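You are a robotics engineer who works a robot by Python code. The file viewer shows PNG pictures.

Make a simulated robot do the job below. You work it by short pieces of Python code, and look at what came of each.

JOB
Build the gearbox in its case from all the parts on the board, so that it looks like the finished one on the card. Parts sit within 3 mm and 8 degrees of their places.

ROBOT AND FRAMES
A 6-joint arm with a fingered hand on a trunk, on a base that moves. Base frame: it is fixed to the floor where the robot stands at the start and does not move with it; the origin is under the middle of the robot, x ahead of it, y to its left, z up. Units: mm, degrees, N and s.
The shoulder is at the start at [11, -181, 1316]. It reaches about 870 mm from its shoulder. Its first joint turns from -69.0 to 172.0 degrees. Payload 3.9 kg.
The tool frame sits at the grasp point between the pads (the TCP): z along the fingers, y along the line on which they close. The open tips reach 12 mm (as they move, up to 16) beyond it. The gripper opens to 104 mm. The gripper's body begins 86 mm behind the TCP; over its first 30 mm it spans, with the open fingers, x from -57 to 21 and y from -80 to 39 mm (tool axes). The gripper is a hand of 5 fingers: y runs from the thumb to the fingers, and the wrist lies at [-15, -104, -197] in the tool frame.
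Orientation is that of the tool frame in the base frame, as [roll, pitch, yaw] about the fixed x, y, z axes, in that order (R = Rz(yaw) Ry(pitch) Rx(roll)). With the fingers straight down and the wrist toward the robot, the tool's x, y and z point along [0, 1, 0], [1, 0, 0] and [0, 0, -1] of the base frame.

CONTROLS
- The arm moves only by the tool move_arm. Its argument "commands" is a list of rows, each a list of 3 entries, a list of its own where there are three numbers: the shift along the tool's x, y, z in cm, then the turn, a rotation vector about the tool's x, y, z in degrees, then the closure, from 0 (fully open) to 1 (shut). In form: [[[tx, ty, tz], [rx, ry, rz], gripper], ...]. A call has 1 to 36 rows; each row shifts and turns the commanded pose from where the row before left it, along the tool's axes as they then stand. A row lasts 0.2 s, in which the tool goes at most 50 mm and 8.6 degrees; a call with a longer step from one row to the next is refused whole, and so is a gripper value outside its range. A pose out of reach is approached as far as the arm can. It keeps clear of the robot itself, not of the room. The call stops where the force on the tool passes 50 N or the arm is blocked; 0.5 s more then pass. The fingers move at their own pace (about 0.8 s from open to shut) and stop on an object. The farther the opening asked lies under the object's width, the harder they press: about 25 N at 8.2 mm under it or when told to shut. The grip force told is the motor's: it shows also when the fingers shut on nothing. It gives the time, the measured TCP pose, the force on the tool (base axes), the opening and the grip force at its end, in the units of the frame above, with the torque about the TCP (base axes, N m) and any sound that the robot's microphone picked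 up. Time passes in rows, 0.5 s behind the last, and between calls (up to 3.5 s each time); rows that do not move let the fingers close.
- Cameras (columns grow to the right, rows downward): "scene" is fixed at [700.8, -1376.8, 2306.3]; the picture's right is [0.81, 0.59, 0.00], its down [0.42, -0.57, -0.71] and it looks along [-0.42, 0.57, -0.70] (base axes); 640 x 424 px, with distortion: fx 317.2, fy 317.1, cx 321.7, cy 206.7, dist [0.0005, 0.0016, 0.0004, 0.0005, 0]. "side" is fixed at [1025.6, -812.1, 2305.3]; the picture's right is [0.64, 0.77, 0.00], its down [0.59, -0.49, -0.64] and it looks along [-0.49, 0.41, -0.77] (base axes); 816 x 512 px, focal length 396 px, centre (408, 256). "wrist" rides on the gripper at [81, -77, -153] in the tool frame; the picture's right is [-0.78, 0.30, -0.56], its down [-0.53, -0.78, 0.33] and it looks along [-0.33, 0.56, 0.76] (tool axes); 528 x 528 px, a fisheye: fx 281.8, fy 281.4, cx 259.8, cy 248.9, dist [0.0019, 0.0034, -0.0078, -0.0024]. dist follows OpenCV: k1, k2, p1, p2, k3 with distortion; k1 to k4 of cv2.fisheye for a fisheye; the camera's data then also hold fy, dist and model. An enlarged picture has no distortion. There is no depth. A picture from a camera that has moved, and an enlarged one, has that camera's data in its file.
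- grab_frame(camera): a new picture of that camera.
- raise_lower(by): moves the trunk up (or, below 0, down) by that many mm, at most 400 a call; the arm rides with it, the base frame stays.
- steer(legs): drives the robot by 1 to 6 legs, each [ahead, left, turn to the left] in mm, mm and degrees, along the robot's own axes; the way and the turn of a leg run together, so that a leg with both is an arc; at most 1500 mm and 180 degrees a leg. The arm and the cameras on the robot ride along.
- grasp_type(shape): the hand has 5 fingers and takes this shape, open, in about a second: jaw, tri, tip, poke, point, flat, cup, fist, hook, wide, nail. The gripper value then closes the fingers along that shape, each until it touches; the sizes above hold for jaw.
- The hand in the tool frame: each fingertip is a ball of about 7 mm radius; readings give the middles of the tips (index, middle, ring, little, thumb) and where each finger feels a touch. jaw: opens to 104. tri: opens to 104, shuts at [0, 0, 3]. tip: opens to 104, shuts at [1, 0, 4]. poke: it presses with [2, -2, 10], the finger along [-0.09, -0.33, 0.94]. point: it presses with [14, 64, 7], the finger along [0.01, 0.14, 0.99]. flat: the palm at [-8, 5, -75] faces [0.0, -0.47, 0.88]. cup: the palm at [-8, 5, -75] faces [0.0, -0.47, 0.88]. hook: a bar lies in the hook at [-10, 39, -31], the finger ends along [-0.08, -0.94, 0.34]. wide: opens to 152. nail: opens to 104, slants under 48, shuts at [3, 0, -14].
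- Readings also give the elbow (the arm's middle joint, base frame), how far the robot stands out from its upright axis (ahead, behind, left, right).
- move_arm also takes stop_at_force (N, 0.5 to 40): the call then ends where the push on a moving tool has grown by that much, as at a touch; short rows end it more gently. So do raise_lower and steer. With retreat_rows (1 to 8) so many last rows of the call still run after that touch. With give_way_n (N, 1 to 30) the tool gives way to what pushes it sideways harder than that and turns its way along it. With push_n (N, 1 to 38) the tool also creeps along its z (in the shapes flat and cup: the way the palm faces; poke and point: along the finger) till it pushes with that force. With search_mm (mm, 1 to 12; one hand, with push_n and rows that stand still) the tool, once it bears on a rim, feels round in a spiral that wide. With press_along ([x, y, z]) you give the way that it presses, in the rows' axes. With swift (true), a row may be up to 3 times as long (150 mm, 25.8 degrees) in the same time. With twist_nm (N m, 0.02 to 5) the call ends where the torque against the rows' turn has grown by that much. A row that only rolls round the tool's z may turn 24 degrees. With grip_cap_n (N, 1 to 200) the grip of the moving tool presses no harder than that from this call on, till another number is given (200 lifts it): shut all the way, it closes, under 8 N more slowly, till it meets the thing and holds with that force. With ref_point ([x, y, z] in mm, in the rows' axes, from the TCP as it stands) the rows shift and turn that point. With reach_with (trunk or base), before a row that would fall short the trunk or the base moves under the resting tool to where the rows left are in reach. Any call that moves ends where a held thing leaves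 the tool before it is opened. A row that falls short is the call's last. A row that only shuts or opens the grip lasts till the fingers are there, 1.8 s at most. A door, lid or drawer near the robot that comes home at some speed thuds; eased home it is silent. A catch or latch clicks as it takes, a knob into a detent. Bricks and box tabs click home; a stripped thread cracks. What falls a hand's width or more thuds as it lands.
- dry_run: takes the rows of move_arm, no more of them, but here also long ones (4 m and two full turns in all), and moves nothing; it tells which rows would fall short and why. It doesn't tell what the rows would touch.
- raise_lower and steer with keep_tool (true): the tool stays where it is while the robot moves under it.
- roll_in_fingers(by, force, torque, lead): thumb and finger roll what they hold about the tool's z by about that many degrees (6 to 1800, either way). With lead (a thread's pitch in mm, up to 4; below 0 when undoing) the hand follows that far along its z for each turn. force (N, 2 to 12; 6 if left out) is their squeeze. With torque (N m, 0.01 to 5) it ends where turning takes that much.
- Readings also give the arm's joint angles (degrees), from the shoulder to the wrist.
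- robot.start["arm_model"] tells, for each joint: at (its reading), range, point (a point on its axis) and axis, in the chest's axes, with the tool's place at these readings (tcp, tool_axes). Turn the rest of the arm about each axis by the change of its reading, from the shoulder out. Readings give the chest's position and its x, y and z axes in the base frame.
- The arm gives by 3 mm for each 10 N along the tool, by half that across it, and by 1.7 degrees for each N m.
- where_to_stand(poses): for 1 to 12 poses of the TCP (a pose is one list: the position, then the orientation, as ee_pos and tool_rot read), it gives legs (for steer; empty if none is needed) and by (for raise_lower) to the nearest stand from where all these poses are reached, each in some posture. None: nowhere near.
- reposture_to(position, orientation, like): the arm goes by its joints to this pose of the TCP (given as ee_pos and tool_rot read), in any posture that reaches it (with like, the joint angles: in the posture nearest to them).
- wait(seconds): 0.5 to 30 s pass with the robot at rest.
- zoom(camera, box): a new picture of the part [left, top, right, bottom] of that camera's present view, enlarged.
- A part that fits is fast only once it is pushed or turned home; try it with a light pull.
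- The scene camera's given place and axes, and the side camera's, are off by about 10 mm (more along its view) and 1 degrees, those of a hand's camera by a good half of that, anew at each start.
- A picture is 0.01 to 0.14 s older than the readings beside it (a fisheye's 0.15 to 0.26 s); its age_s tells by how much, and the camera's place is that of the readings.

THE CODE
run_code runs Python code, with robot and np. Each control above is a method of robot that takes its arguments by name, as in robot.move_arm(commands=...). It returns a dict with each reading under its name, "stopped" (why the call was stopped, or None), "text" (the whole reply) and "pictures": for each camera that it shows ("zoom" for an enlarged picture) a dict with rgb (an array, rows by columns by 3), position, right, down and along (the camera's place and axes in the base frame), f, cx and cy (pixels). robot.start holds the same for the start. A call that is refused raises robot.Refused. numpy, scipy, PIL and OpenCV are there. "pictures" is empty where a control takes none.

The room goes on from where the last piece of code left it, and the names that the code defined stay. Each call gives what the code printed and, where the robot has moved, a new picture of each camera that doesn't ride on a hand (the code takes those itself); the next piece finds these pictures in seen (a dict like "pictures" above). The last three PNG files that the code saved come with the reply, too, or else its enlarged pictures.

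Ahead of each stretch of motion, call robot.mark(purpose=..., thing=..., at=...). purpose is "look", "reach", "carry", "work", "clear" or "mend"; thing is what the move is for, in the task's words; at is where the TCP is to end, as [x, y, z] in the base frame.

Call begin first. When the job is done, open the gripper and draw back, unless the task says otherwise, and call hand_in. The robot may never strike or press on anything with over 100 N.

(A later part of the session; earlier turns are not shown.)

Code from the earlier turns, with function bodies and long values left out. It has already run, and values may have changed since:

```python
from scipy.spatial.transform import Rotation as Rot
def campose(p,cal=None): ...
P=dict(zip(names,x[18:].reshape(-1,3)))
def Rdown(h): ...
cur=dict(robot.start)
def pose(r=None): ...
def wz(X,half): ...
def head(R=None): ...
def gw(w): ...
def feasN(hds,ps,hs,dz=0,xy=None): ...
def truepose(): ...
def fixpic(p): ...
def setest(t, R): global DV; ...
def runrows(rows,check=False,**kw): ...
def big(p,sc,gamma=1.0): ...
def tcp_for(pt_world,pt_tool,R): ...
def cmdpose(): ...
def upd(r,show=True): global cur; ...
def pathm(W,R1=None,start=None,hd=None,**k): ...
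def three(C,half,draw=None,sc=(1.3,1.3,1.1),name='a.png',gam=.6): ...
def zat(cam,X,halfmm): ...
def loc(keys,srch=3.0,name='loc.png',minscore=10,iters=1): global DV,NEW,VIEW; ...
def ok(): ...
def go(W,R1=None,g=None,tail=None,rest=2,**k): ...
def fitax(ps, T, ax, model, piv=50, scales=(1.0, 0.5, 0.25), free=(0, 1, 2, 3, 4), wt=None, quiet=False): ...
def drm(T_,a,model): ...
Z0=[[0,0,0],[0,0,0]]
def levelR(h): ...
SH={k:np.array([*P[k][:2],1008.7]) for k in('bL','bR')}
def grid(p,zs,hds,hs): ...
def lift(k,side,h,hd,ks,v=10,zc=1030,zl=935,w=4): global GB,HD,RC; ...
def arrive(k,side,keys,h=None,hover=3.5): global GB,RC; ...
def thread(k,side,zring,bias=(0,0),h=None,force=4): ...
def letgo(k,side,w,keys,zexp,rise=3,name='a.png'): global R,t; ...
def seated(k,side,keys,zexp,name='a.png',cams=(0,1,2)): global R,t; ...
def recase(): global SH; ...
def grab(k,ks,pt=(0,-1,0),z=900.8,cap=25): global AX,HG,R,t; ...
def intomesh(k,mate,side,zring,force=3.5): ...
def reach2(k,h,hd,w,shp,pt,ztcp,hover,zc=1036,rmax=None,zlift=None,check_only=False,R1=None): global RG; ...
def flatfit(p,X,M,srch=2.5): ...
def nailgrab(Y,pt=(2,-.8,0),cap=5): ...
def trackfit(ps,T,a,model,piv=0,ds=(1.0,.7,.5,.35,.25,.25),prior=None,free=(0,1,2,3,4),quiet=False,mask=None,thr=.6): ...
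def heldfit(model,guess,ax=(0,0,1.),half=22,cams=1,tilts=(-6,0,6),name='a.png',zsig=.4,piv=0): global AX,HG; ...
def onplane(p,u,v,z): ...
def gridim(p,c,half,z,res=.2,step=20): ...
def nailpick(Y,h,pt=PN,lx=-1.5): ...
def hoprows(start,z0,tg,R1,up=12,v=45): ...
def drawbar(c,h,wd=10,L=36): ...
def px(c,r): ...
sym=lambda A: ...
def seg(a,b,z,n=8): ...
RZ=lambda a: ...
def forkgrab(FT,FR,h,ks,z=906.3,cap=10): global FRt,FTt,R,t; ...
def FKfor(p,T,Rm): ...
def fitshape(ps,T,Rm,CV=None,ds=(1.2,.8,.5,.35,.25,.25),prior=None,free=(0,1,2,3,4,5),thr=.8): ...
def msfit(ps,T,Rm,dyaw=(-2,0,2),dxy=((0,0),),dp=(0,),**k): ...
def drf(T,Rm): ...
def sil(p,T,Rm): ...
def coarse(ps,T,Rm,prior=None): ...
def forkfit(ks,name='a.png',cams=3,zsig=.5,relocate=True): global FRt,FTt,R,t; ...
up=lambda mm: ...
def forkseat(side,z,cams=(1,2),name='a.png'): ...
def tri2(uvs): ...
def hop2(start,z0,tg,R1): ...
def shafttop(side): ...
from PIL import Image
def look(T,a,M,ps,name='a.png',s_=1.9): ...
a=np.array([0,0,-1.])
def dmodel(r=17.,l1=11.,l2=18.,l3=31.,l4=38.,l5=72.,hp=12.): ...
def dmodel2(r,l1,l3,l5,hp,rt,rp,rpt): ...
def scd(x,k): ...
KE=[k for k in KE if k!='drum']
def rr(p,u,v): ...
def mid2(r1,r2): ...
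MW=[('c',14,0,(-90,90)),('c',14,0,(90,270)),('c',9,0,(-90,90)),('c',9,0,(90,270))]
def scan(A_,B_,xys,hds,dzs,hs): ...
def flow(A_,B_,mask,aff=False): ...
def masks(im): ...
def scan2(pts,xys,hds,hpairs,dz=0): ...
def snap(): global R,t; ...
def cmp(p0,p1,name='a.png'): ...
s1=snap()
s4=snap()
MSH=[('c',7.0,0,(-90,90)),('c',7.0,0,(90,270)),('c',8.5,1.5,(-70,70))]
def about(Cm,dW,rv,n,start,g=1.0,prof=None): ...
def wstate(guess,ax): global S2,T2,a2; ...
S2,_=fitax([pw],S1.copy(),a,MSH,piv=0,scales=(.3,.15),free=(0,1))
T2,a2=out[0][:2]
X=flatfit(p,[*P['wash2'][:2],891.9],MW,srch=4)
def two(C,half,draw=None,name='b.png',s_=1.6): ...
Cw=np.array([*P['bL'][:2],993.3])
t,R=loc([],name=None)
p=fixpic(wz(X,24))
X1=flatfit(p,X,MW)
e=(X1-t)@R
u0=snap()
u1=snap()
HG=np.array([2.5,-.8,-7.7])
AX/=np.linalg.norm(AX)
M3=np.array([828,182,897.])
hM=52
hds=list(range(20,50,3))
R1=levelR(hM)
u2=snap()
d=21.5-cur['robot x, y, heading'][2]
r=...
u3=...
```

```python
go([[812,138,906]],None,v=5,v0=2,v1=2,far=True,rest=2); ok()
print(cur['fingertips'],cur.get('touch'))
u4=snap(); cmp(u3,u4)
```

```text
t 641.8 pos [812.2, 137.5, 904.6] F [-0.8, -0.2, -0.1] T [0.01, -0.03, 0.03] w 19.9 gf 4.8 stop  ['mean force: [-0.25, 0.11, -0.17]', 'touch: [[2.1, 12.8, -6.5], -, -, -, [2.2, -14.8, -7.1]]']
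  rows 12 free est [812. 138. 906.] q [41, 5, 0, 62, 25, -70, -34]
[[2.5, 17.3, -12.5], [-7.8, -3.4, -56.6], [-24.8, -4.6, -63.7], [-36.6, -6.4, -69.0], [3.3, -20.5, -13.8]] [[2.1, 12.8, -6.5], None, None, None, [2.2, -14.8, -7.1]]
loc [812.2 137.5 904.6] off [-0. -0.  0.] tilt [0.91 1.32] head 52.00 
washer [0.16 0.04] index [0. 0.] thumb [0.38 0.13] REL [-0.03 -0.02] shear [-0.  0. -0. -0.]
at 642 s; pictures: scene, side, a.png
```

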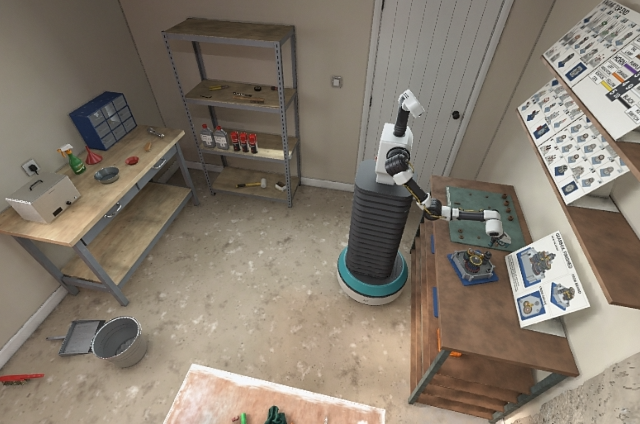

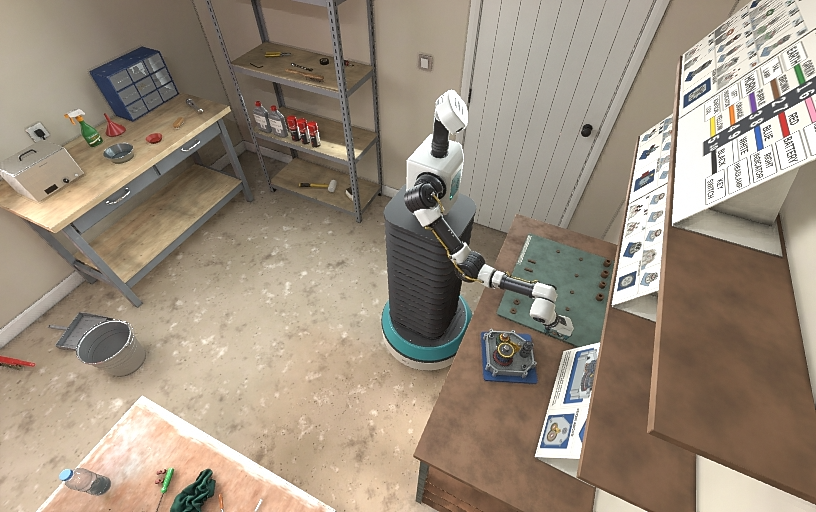

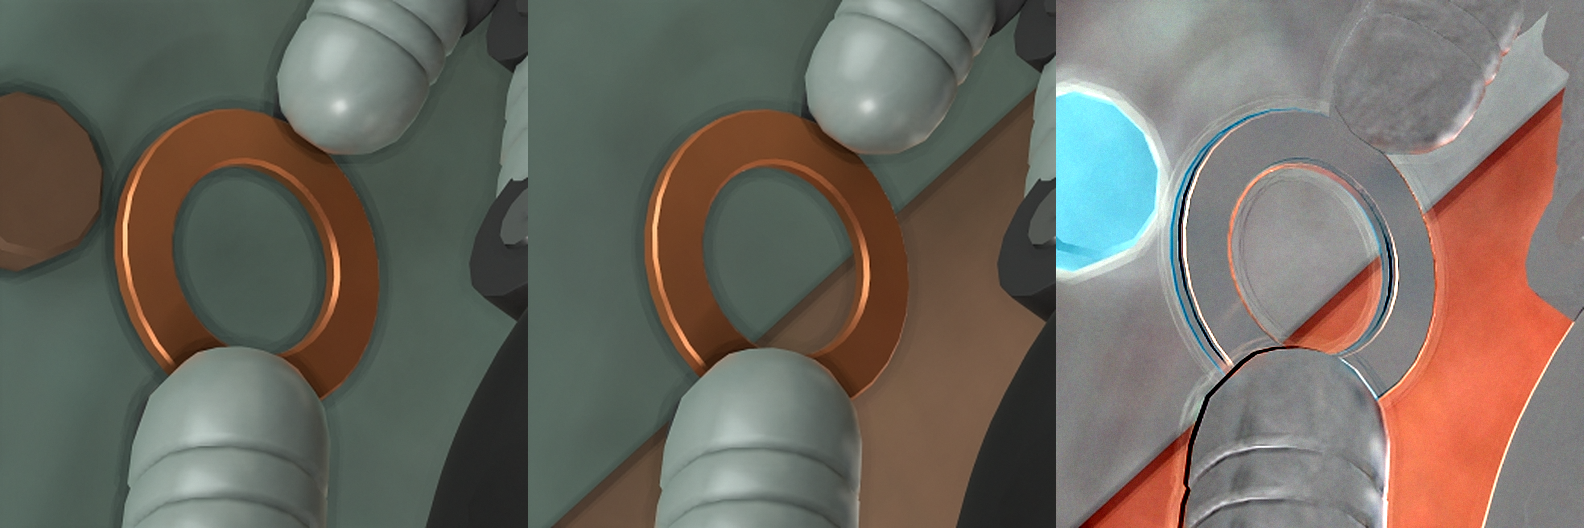

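```python
go([[787,28,1000]],None,v=6,v0=2,v1=2,far=True,rest=2); ok()
print(cur['fingertips'],cur.get('touch'))
u5=snap(); cmp(u4,u5)
```

```text
t 647.4 pos [786.6, 29.6, 999.9] F [-0.3, 0.1, 0.2] T [0.02, 0.03, 0.02] w 19.9 gf 4.9 stop  ['mean force: [0.02, 0.1, -0.04]', 'touch: [[1.6, 12.9, -6.8], -, -, -, [1.8, -14.8, -7.3]]']
  rows 27 free est [ 787.   28. 1000.] q [34, 21, 0, 88, 39, -88, -26]
[[2.5, 17.3, -12.5], [-7.8, -3.4, -56.6], [-24.8, -4.6, -63.7], [-36.6, -6.4, -69.0], [3.3, -20.5, -13.8]] [[1.6, 12.9, -6.8], None, None, None, [1.8, -14.8, -7.3]]
loc [786.6  29.6 999.9] off [-0. -0.  0.] tilt [0.91 1.32] head 52.00 
washer [0.05 0.09] index [0.34 0.26] thumb [ 0.13 -0.14] REL [-0.18  0.03] shear [ 0.    0.    0.01 -0.01]
at 647 s; pictures: scene, side, a.png
```

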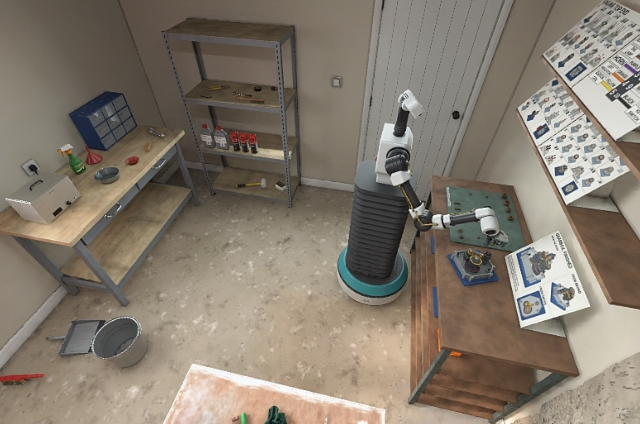

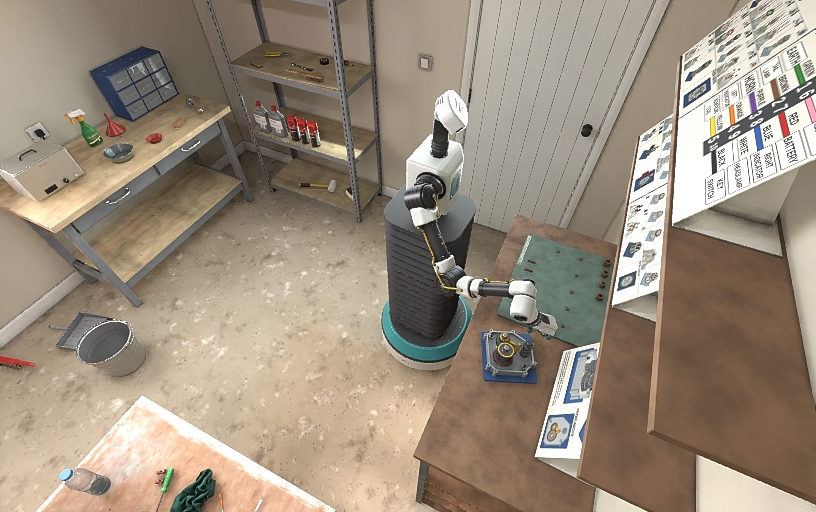

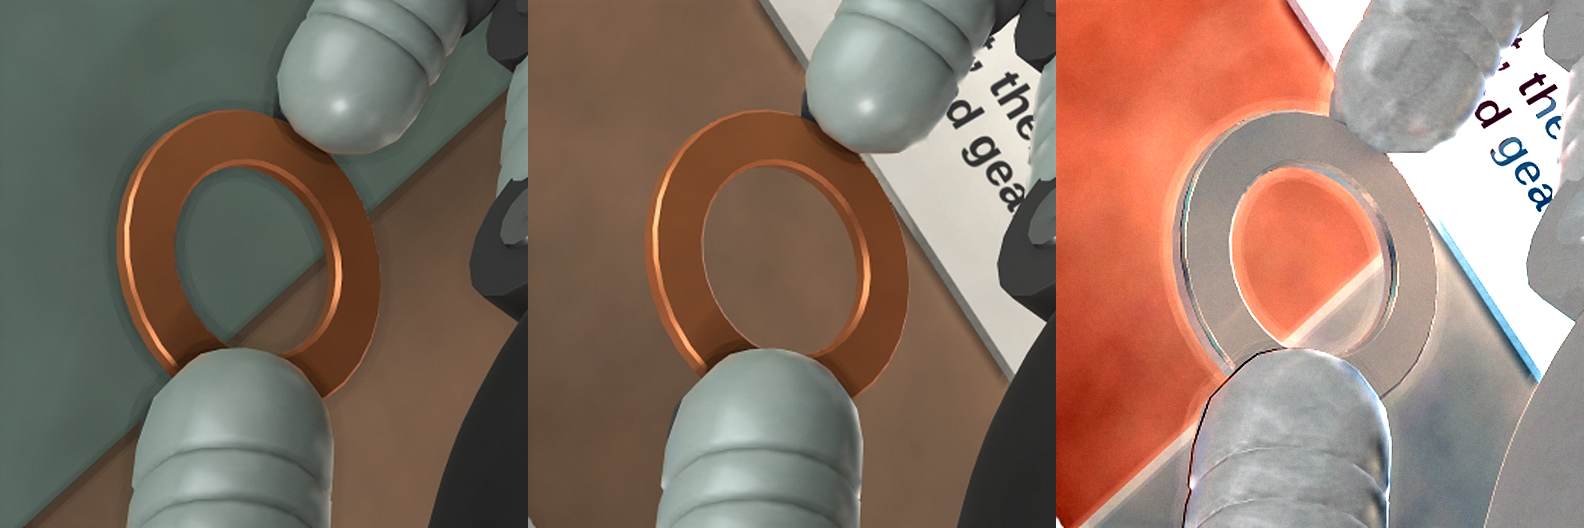

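```python
HG=np.array([2.9,-.8,-7.7]); GB=HG+1.5*AX
RC=levelR(38); th=tcp_for(SH['bR']+[0,0,3.0],GB,RC); W=[[782,6,1008.5],[th[0]+3,th[1]+12,1008.5],th]; print(th,pathm(W,RC))
go(W,RC,v=5,v0=2,v1=2,rad=8,w=1.5,far=True,rest=3); ok()
print(cur['fingertips'],cur.get('touch'))
t,R=loc(KE,srch=4,iters=2,name=None)
T1,a1=heldfit(MW,HG,ax=AX,tilts=(0,),cams=3,zsig=.5)
print('washer off',T1-SH['bR'])
S1=shafttop('bR')
```

```text
[ 754.7  -114.98 1005.53] [28, 29, 32, 31, 26, 23]
t 654.3 pos [754.7, -115.3, 1004.7] F [0.1, 0.3, 0.1] T [0.02, -0.01, 0.01] w 20.0 gf 4.6 stop  ['mean force: [-0.31, 0.03, 0.0]', 'touch: [[2.2, 12.8, -7.2], -, -, -, [1.6, -15.1, -7.7]]']
  rows 34 free est [ 754.7  -114.98 1005.53] q [15, 49, 0, 101, 57, -73, -8]
[[2.5, 17.3, -12.5], [-7.8, -3.4, -56.6], [-24.8, -4.6, -63.7], [-36.6, -6.4, -69.0], [3.3, -20.5, -13.8]] [[2.2, 12.8, -7.2], None, None, None, [1.6, -15.1, -7.7]]
loc [ 755.32 -115.92 1005.09] off [ 0.62 -0.62  0.39] tilt [1.11 1.14] head 38.12 e1:0.15 e2:0.07 e3:0.16 e4:0.03 e7:0.20 e8:0.13
  in tool [ 3.29 -1.17 -7.91] [ 0.27 -2.14] 22.5
  in tool [ 3.3  -1.18 -7.96] [ 0.04 -2.19] 22.4
  in tool [ 3.57 -0.96 -7.87] [ 0.17 -2.52] 22.3
washer off [ 0.1  -0.89  4.28]
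fit top [ 752.03 -113.33 1008.7 ] tilt [0. 0.] score 14.8
shaft off [-0.07 -0.    0.  ]
at 654 s; pictures: scene, side, a.png, b.png
```

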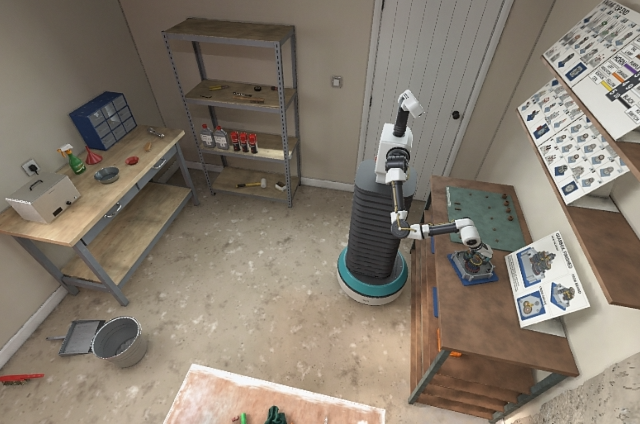

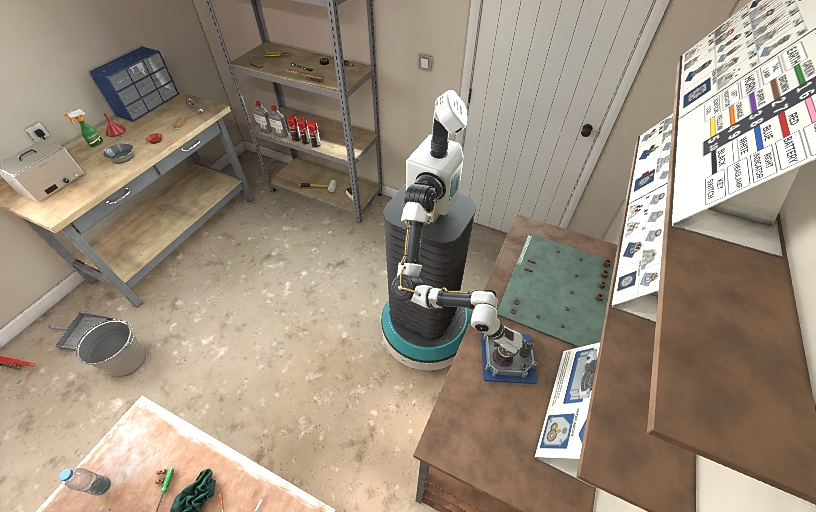

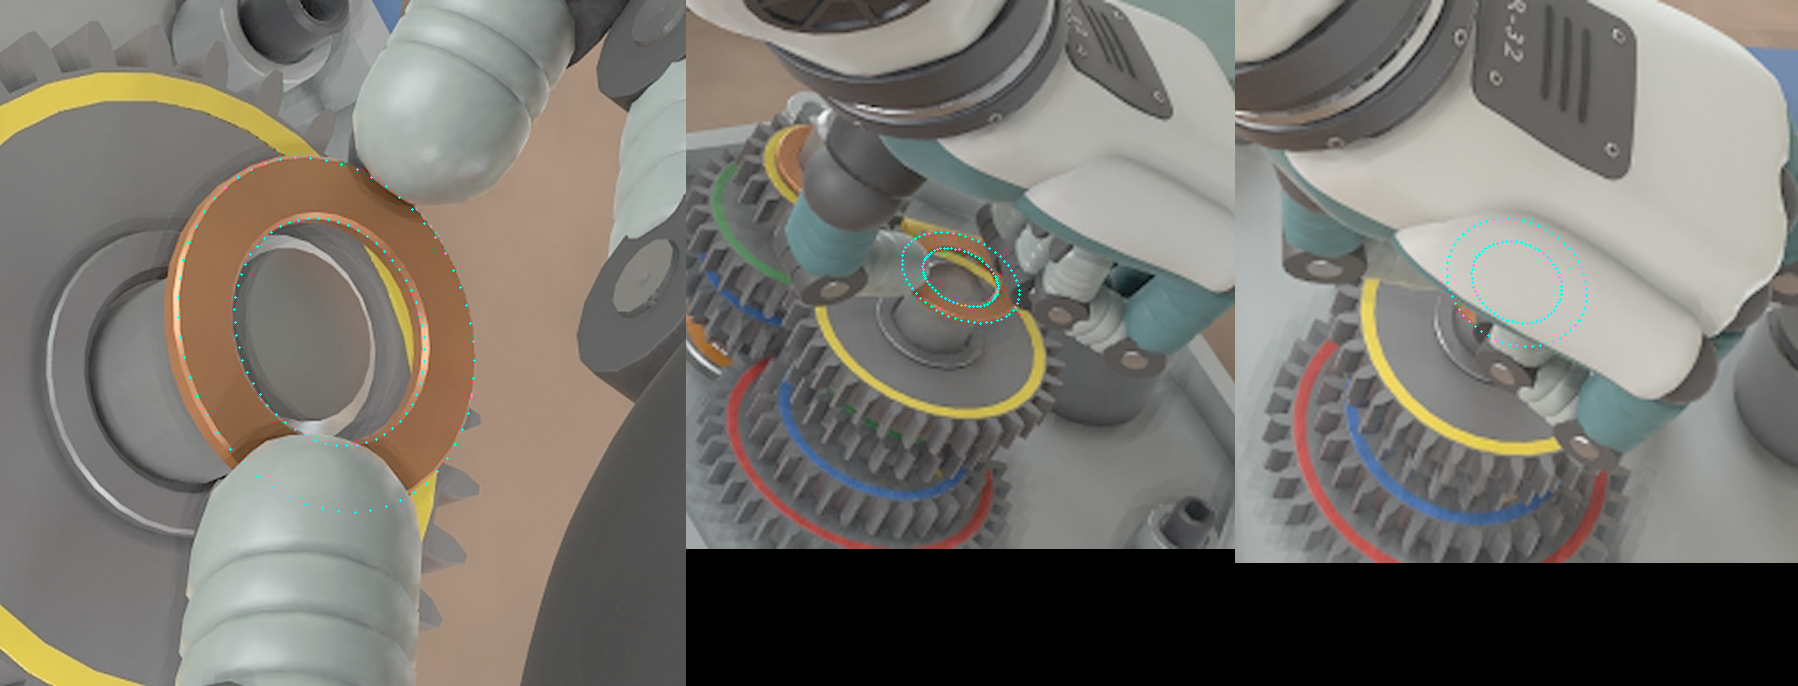

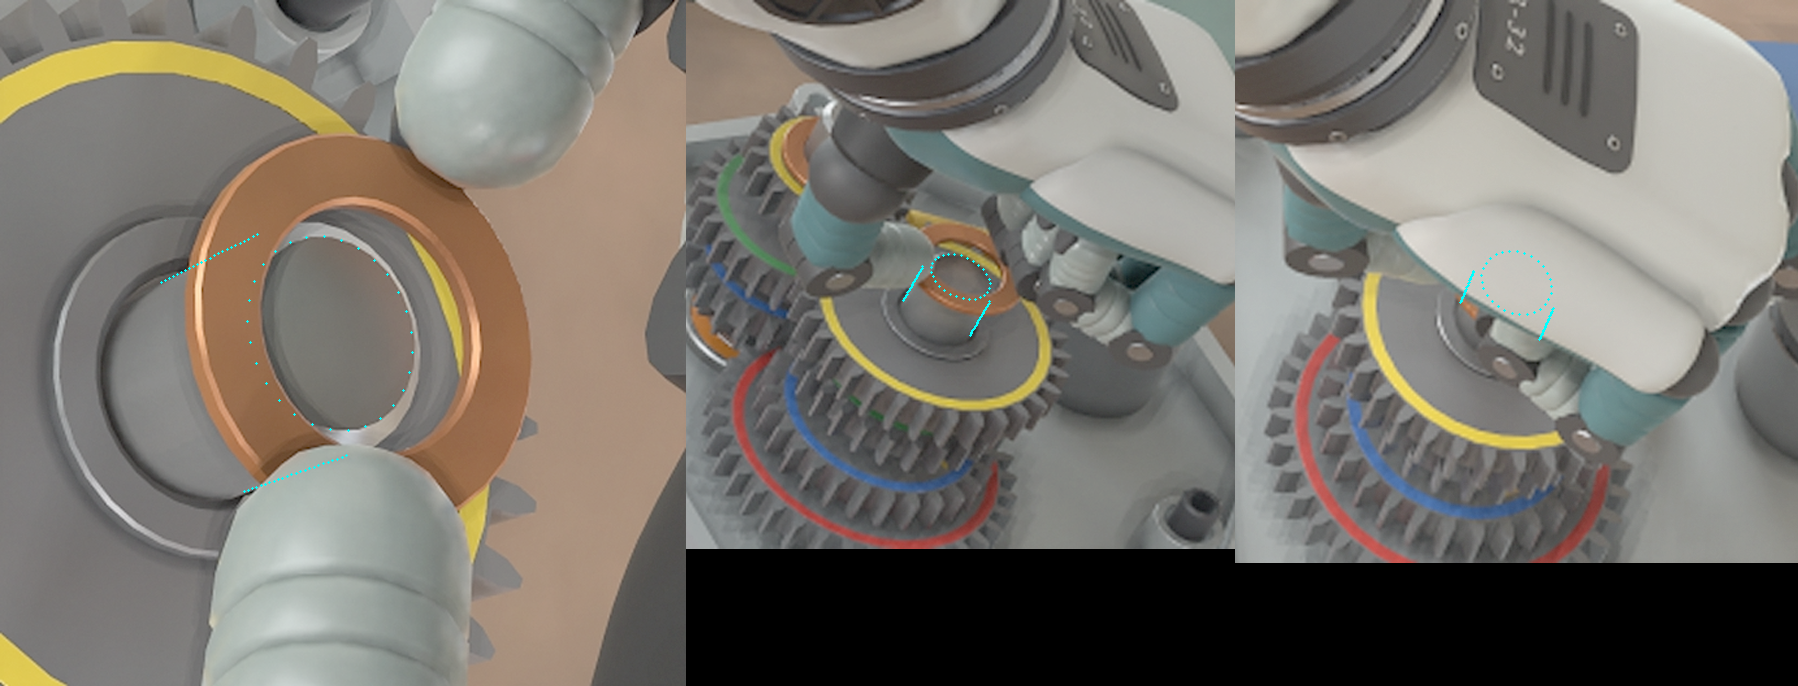

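```python
MW3=[('c',13.65,0,(-90,90)),('c',13.65,0,(90,270)),('c',9.35,0,(-90,90)),('c',9.35,0,(90,270)),('c',9,.35,(110,250),('wrist',)),('c',14,.35,(-70,70),('wrist',))]
def wst2(zg=-7.8,ax=None,name='a.png'):
    global T2,a2,S2,t,R
    t,R=loc(KE,srch=4,iters=2,name=None); C_=t+R@np.array([3.1,-1,zg]); pw=fixpic(wz(C_,17)); pz=zat('scene',C_,17)
    S2,_=fitax([pw],S1.copy(),a,MSH,piv=0,scales=(.3,.15),free=(0,1)); out=[]
    for q in(-8,0,8):
        for dx in(-.4,.4):
            b=Rot.from_euler('y',q,degrees=True).as_matrix()@(AX if ax is None else np.array(ax))
            out.append(trackfit([pw],C_+R@np.array([dx,0,0]),R@b,MW3,piv=0,prior=lambda T_,b:(((T_-t)@R)[2]-zg)/.1*3,quiet=True))
    T2,a2=max(out,key=lambda o:o[2])[:2]; m=T2+.75*a2-S2
    print('washer in tool',(T2-t)@R,'world tilt (tool axes)',np.degrees(np.arcsin((Rdown(head(R)).T@a2)[:2])),'mid - shaft',m,'in hand axes',Rdown(head(R)).T@m)
    im=big(pw,1.4,.6); drm(T2,a2,MW3)(im,pw,1.4); drm(S2,a,MSH)(im,pw,1.4); s_=im.shape[0]/424; i2=big(pz,s_,.6); drm(T2,a2,MW3[:4])(i2,pz,s_); h_=min(im.shape[0],i2.shape[0])
    Image.fromarray(np.hstack([im[:h_],i2[:h_]])).save(name); return m
m=wst2(name='b.png')
HG=(T2-t)@R; AX=R.T@a2; RC=levelR(38)
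b_=tcp_for(S2+[0,0,.6],HG,RC); a_=b_+[0,0,2.2]
robot.mark(purpose='carry',thing='copper washer',at=np.round([b_[0],b_[1],992],1).tolist())
go([a_,b_],RC,rspan=(0,.4),v=1.5,v0=1,v1=1,w=1,rad=.3,kw=dict(stop_at_force=2.5),rest=3)
print(cur['stopped'],cur.get('touch'))
m=wst2()
```

```text
loc [ 755.32 -115.92 1005.09] off [ 0.62 -0.62  0.39] tilt [1.11 1.14] head 38.12 e1:0.15 e2:0.06 e3:0.15 e4:0.03 e7:0.19 e8:0.13
fit top [ 752.25 -113.45 1008.7 ] tilt [0. 0.] score 7.2
washer in tool [ 3.32 -0.77 -7.8 ] world tilt (tool axes) [-0.75 -1.68] mid - shaft [ 0.25 -0.51  3.42] in hand axes [-0.56 -0.12 -3.42]
t 655.9 pos [755.0, -114.4, 1001.2] F [-0.2, 0.2, 0.2] T [-0.05, -0.03, -0.01] w 20.0 gf 4.9 stop  ['mean force: [0.1, -0.08, -0.28]', 'touch: [[1.4, 13.8, -7.0], -, -, -, [2.2, -15.6, -6.8]]']
  rows 7 free est [ 755.17 -115.21 1001.5 ] q [13, 50, 0, 101, 58, -70, -8]
None [[1.4, 13.8, -7.0], None, None, None, [2.2, -15.6, -6.8]]
loc [ 754.52 -114.69 1001.74] off [-0.48 -0.29  0.54] tilt [2.   2.55] head 38.09 e1:0.09 e2:0.05 e3:0.15 e4:0.05 e7:0.16 e8:0.15
fit top [ 752.26 -113.33 1008.7 ] tilt [0. 0.] score 9.4
washer in tool [ 3.37 -0.77 -7.79] world tilt (tool axes) [-0.52 -0.15] mid - shaft [-0.7   0.46  0.07] in hand axes [ 0.8  -0.27 -0.07]
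at 656 s; pictures: scene, side, b.png, a.png
```

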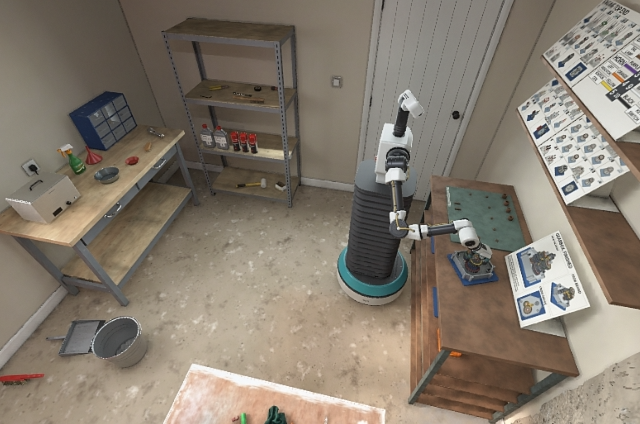

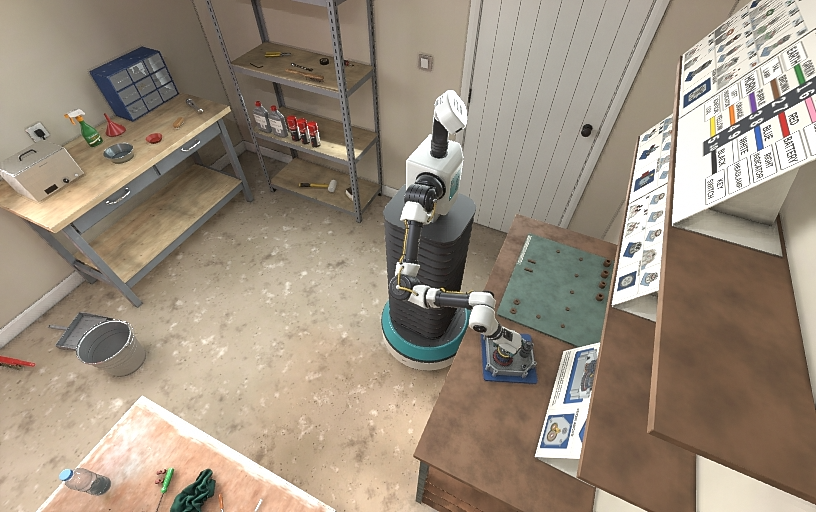

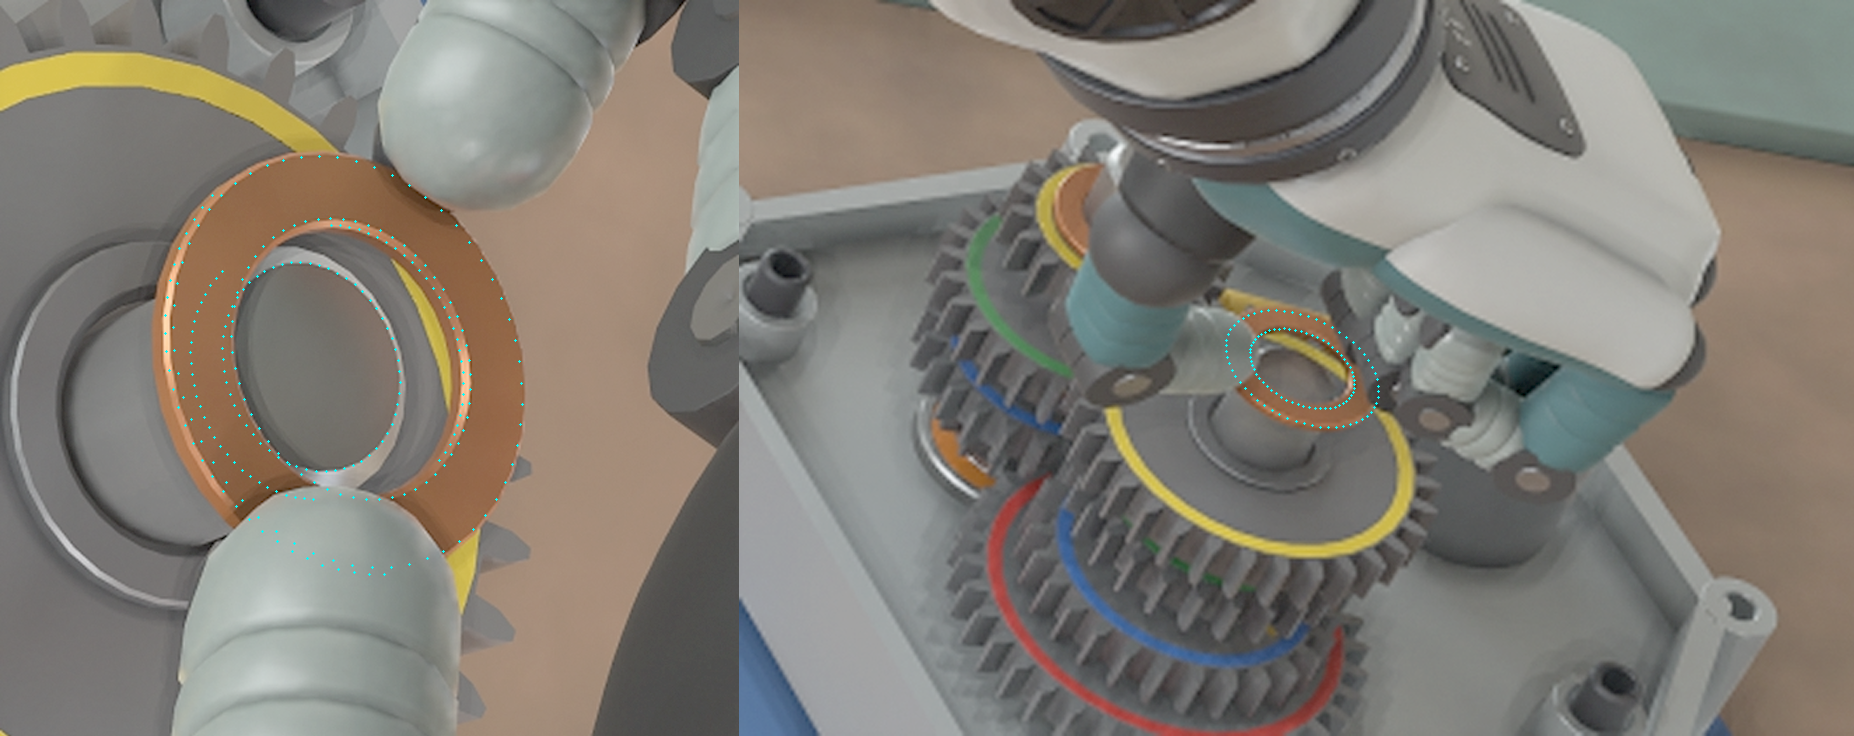

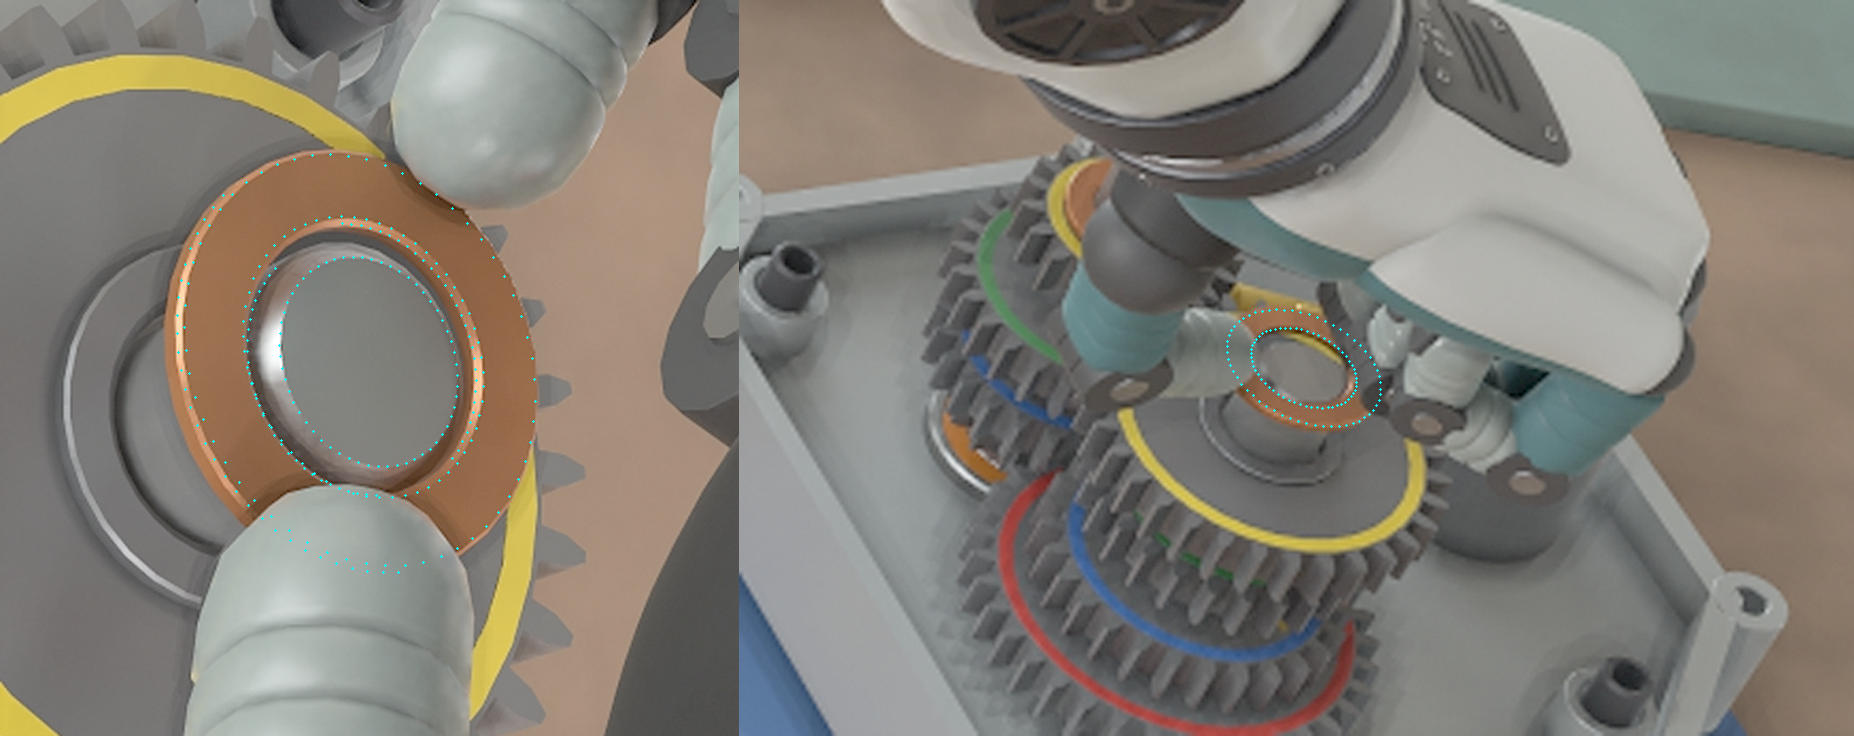

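```python
def relcheck():
    pz=zat('scene',T2,17); pw=fixpic(wz(T2,17))
    Tz,_=fitax([pz],T2.copy(),a2,[('c',13.8,0,(-60,60)),('c',13.8,0,(150,210)),('c',9.2,0,(0,360))],piv=0,scales=(.2,),free=(0,1))
    Sz,_=fitax([pz],S2.copy(),a,[('s',8.5,9,16),('c',8.5,16.9,(-60,60)),('c',7,0,(120,240))],piv=0,scales=(.2,),free=(0,1))
    A=[];b=[]
    for p,d_ in((pw,T2-S2),(pz,Tz-Sz)):
        o=campose(p)[0]; v=(S2-o)/np.linalg.norm(S2-o); Pm=np.eye(3)-np.outer(v,v); A.append(Pm); b.append(Pm@d_)
    d_=np.linalg.lstsq(np.vstack(A),np.concatenate(b),rcond=None)[0]; print('scene',Tz-Sz,'wrist',T2-S2,'joint',d_,'hand axes',Rdown(head(R)).T@d_)
    im=big(pz,2.2,.6); drm(Tz,a2,MW3[:4])(im,pz,2.2); drm(Sz,a,[('s',8.5,9,16),('c',8.5,16.9,(-60,60)),('c',7,0,(120,240))])(im,pz,2.2); Image.fromarray(im[200:750,400:1000]).save('a.png')
relcheck()
```

```text
fit top [ 751.42 -112.58 1009.52] tilt [ 0.2 -0.5] score 6.6
fit top [ 752.05 -112.84 1008.7 ] tilt [0. 0.] score 9.7
scene [-0.63  0.26  0.82] wrist [-0.7   0.47  0.82] joint [-0.61  0.45  0.66] hand axes [ 0.73 -0.2  -0.66]
at 656 s; pictures: a.png
```

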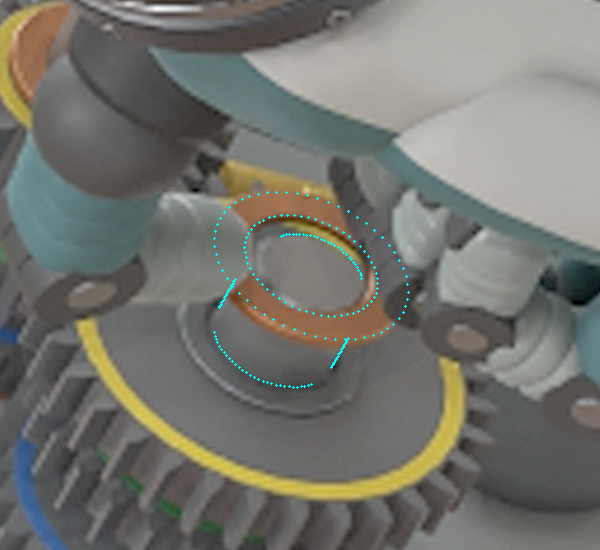

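```python
def wrow(dw,g=1.0): return [(cmdpose()[1].T@np.array(dw)/10).tolist(),[0,0,0],g]
runrows([wrow([.6,-.45,-.1]),wrow([0,0,-.4])]+[Z0+[1.0]]*2); ok()
m=wst2()
```

```text
t 656.8 pos [755.0, -115.6, 1000.2] F [0.4, 0.3, -0.8] T [0.0, 0.01, -0.01] w 20.0 gf 5.1 stop  ['mean force: [-0.13, -0.09, 0.0]', 'touch: [[0.8, 13.1, -7.2], -, -, -, [1.4, -14.7, -7.8]]']
  rows 4 free est [ 755.12 -115.14 1001.24] head 38.1 q [13, 50, 0, 101, 58, -70, -8]
loc [ 755.43 -115.65 1000.89] off [ 0.43 -0.05  0.69] tilt [2.03 2.58] head 38.10 e1:0.17 e2:0.03 e3:0.15 e4:0.01 e7:0.17 e8:0.18
fit top [ 752.33 -113.48 1008.7 ] tilt [0. 0.] score 9.0
washer in tool [ 3.36 -0.8  -7.8 ] world tilt (tool axes) [-0.53  0.11] mid - shaft [ 0.12 -0.37 -0.78] in hand axes [-0.37 -0.14  0.78]
at 657 s; pictures: scene, side, a.png
```

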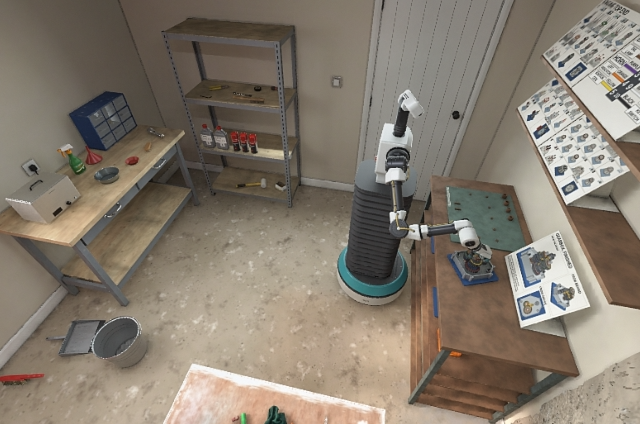

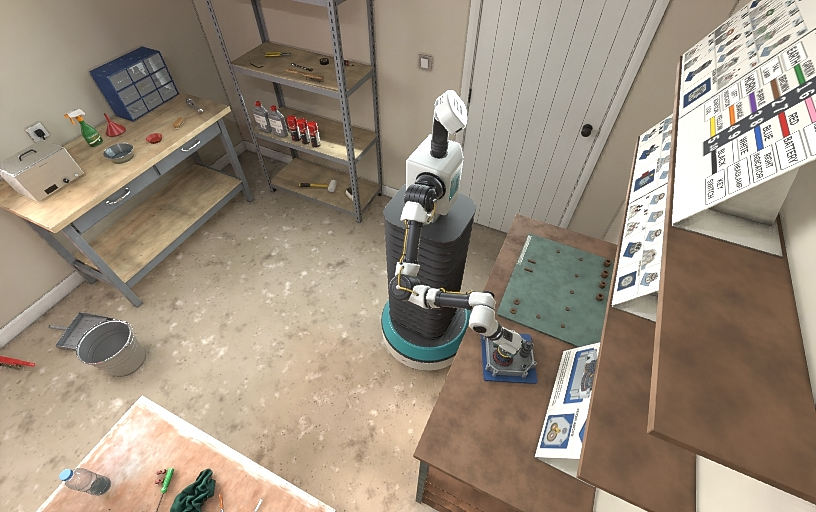

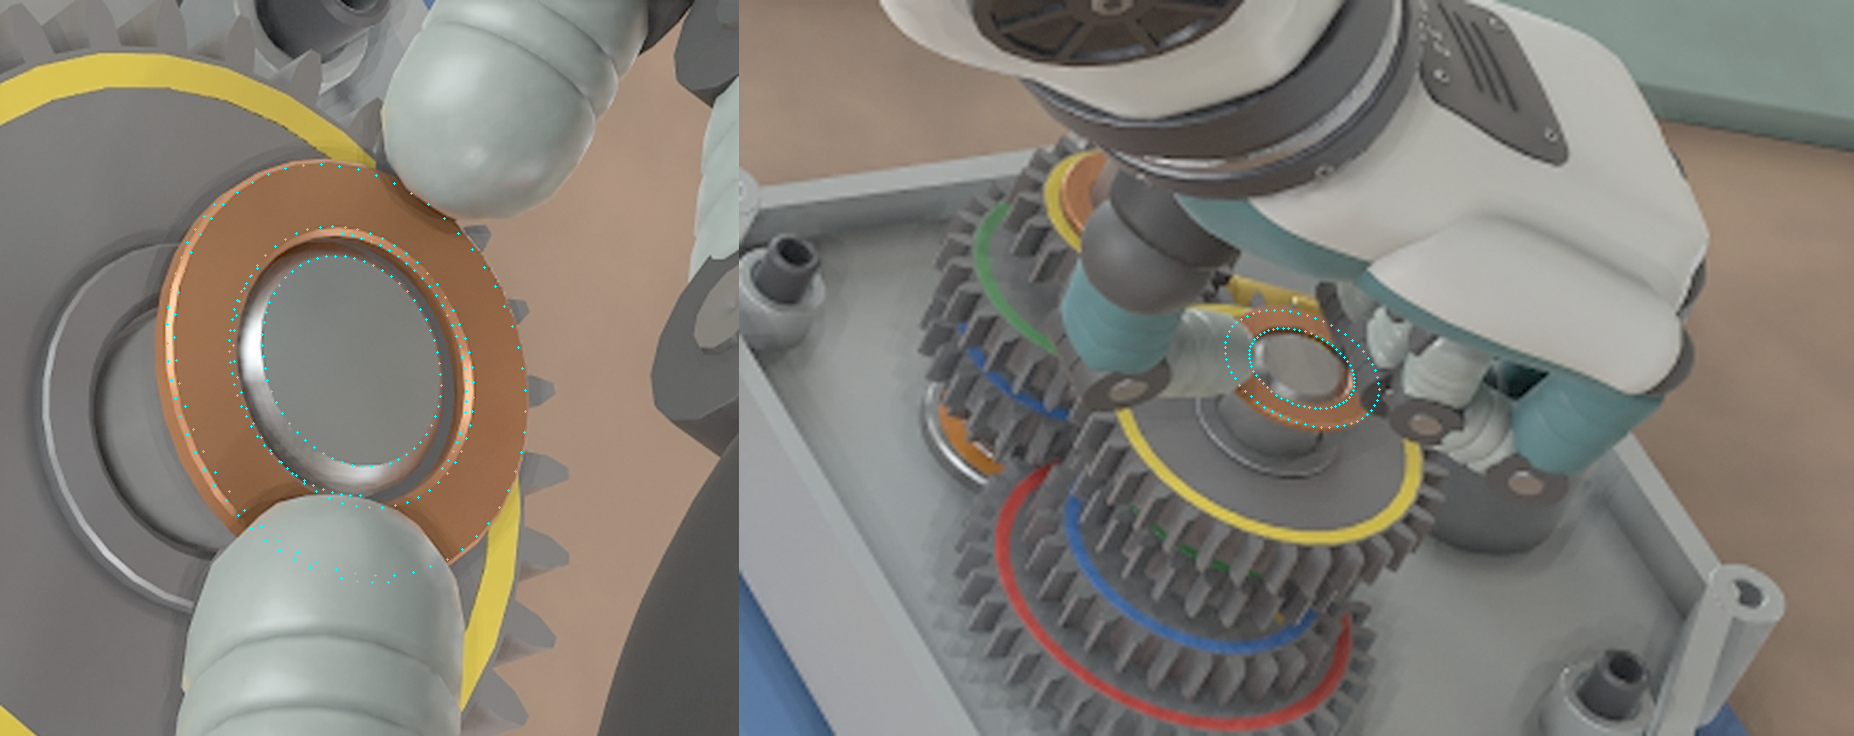

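```python
runrows([wrow([-.05,.17,-.5]),wrow([0,0,-1.2]),wrow([0,0,-1.3])]+[Z0+[1.0]]*2,stop_at_force=2.5)
print(cur['stopped'],cur.get('touch'))
m=wst2()
```

```text
t 658.0 pos [755.0, -114.1, 998.4] F [0.1, -0.3, -0.5] T [-0.03, 0.0, 0.0] w 20.0 gf 5.3 stop  ['mean force: [-0.07, 0.31, -0.17]', 'touch: [[0.7, 13.5, -6.8], -, -, -, [2.1, -14.6, -6.6]]']
  rows 5 free est [ 755.38 -115.49  997.89] head 38.1 q [13, 50, 0, 101, 58, -70, -8]
None [[0.7, 13.5, -6.8], None, None, None, [2.1, -14.6, -6.6]]
loc [ 754.91 -115.32  998.28] off [-0.09 -1.22 -0.12] tilt [2.03 2.59] head 38.10 e1:0.13 e2:0.04 e3:0.13 e4:0.01 e7:0.15 e8:0.24
fit top [ 752.03 -113.29 1008.7 ] tilt [0. 0.] score 11.2
washer in tool [ 3.36 -0.64 -7.8 ] world tilt (tool axes) [-0.83  1.22] mid - shaft [ 0.05 -0.13 -3.37] in hand axes [-0.14 -0.04  3.37]
at 659 s; pictures: scene, side, a.png
```

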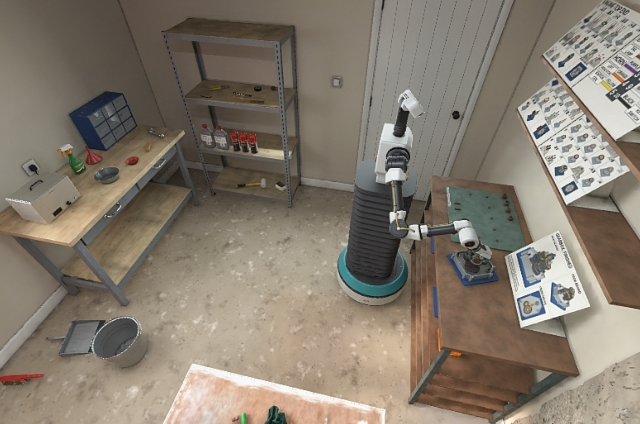

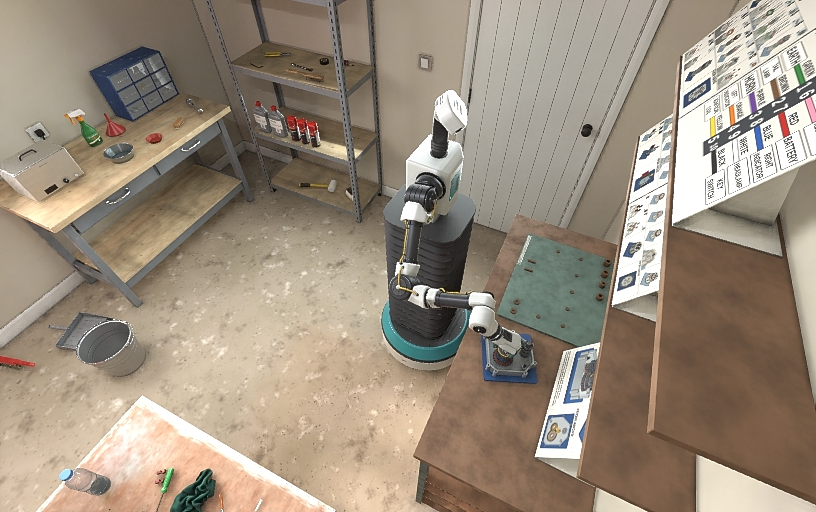

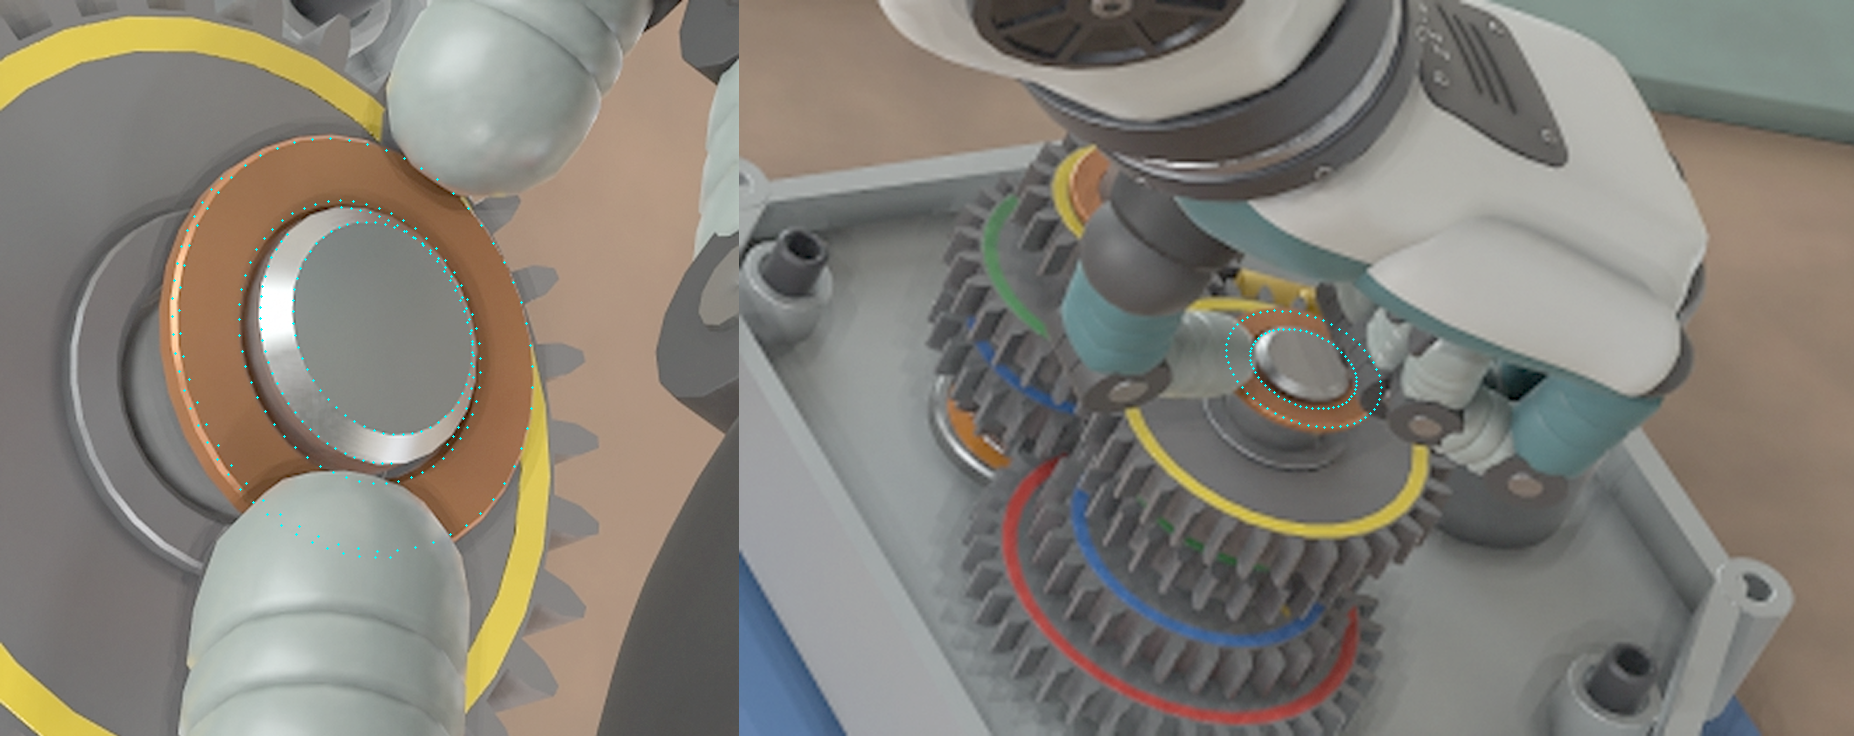

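```python
runrows([wrow([0,0,-d_]) for d_ in(1.5,2,2,1.5,1)],stop_at_force=2.5)
print(cur['stopped'],cur.get('touch'))
robot.mark(purpose='clear',thing='copper washer',at=np.round(truepose()[0]+[0,0,2],1).tolist())
runrows([Z0+[gw(30)],wrow([0,0,1],gw(36)),wrow([0,0,1],gw(36)),Z0+[gw(36)],Z0+[gw(36)]])
t,R=loc(KE,srch=4,iters=2,name=None)
Cw=np.array([*P['bR'][:2],993.3]); three(Cw+[0,0,4],28,drm(Cw,a,MW))
```

```text
t 664.1 pos [753.9, -114.7, 990.5] F [0.1, 1.4, 0.3] T [-0.02, -0.01, -0.03] w 20.0 gf 5.1 stop  ['touch: [[2.0, 13.9, -7.1], -, -, -, [1.9, -14.9, -6.6]]']
  rows 5 free est [ 754.91 -115.34  990.28] head 38.1 q [13, 49, 0, 100, 58, -69, -9]
None [[2.0, 13.9, -7.1], None, None, None, [1.9, -14.9, -6.6]]
t 666.0 pos [754.8, -114.9, 992.5] F [0.9, 0.5, -0.9] T [0.01, -0.02, 0.02] w 36.5 gf 0.0 stop  ['mean force: [-0.02, -0.18, 0.28]']
  rows 5 free est [ 754.91 -115.33  992.28] head 38.1 q [13, 49, 0, 100, 58, -69, -8]
loc [ 755.03 -116.91  992.28] off [ 0.23 -2.01 -0.22] tilt [2.05 2.54] head 38.25 e1:0.16 e2:0.04 e3:0.16 e4:0.03 e7:0.17 e8:0.23
at 666 s; pictures: scene, side, a.png
```

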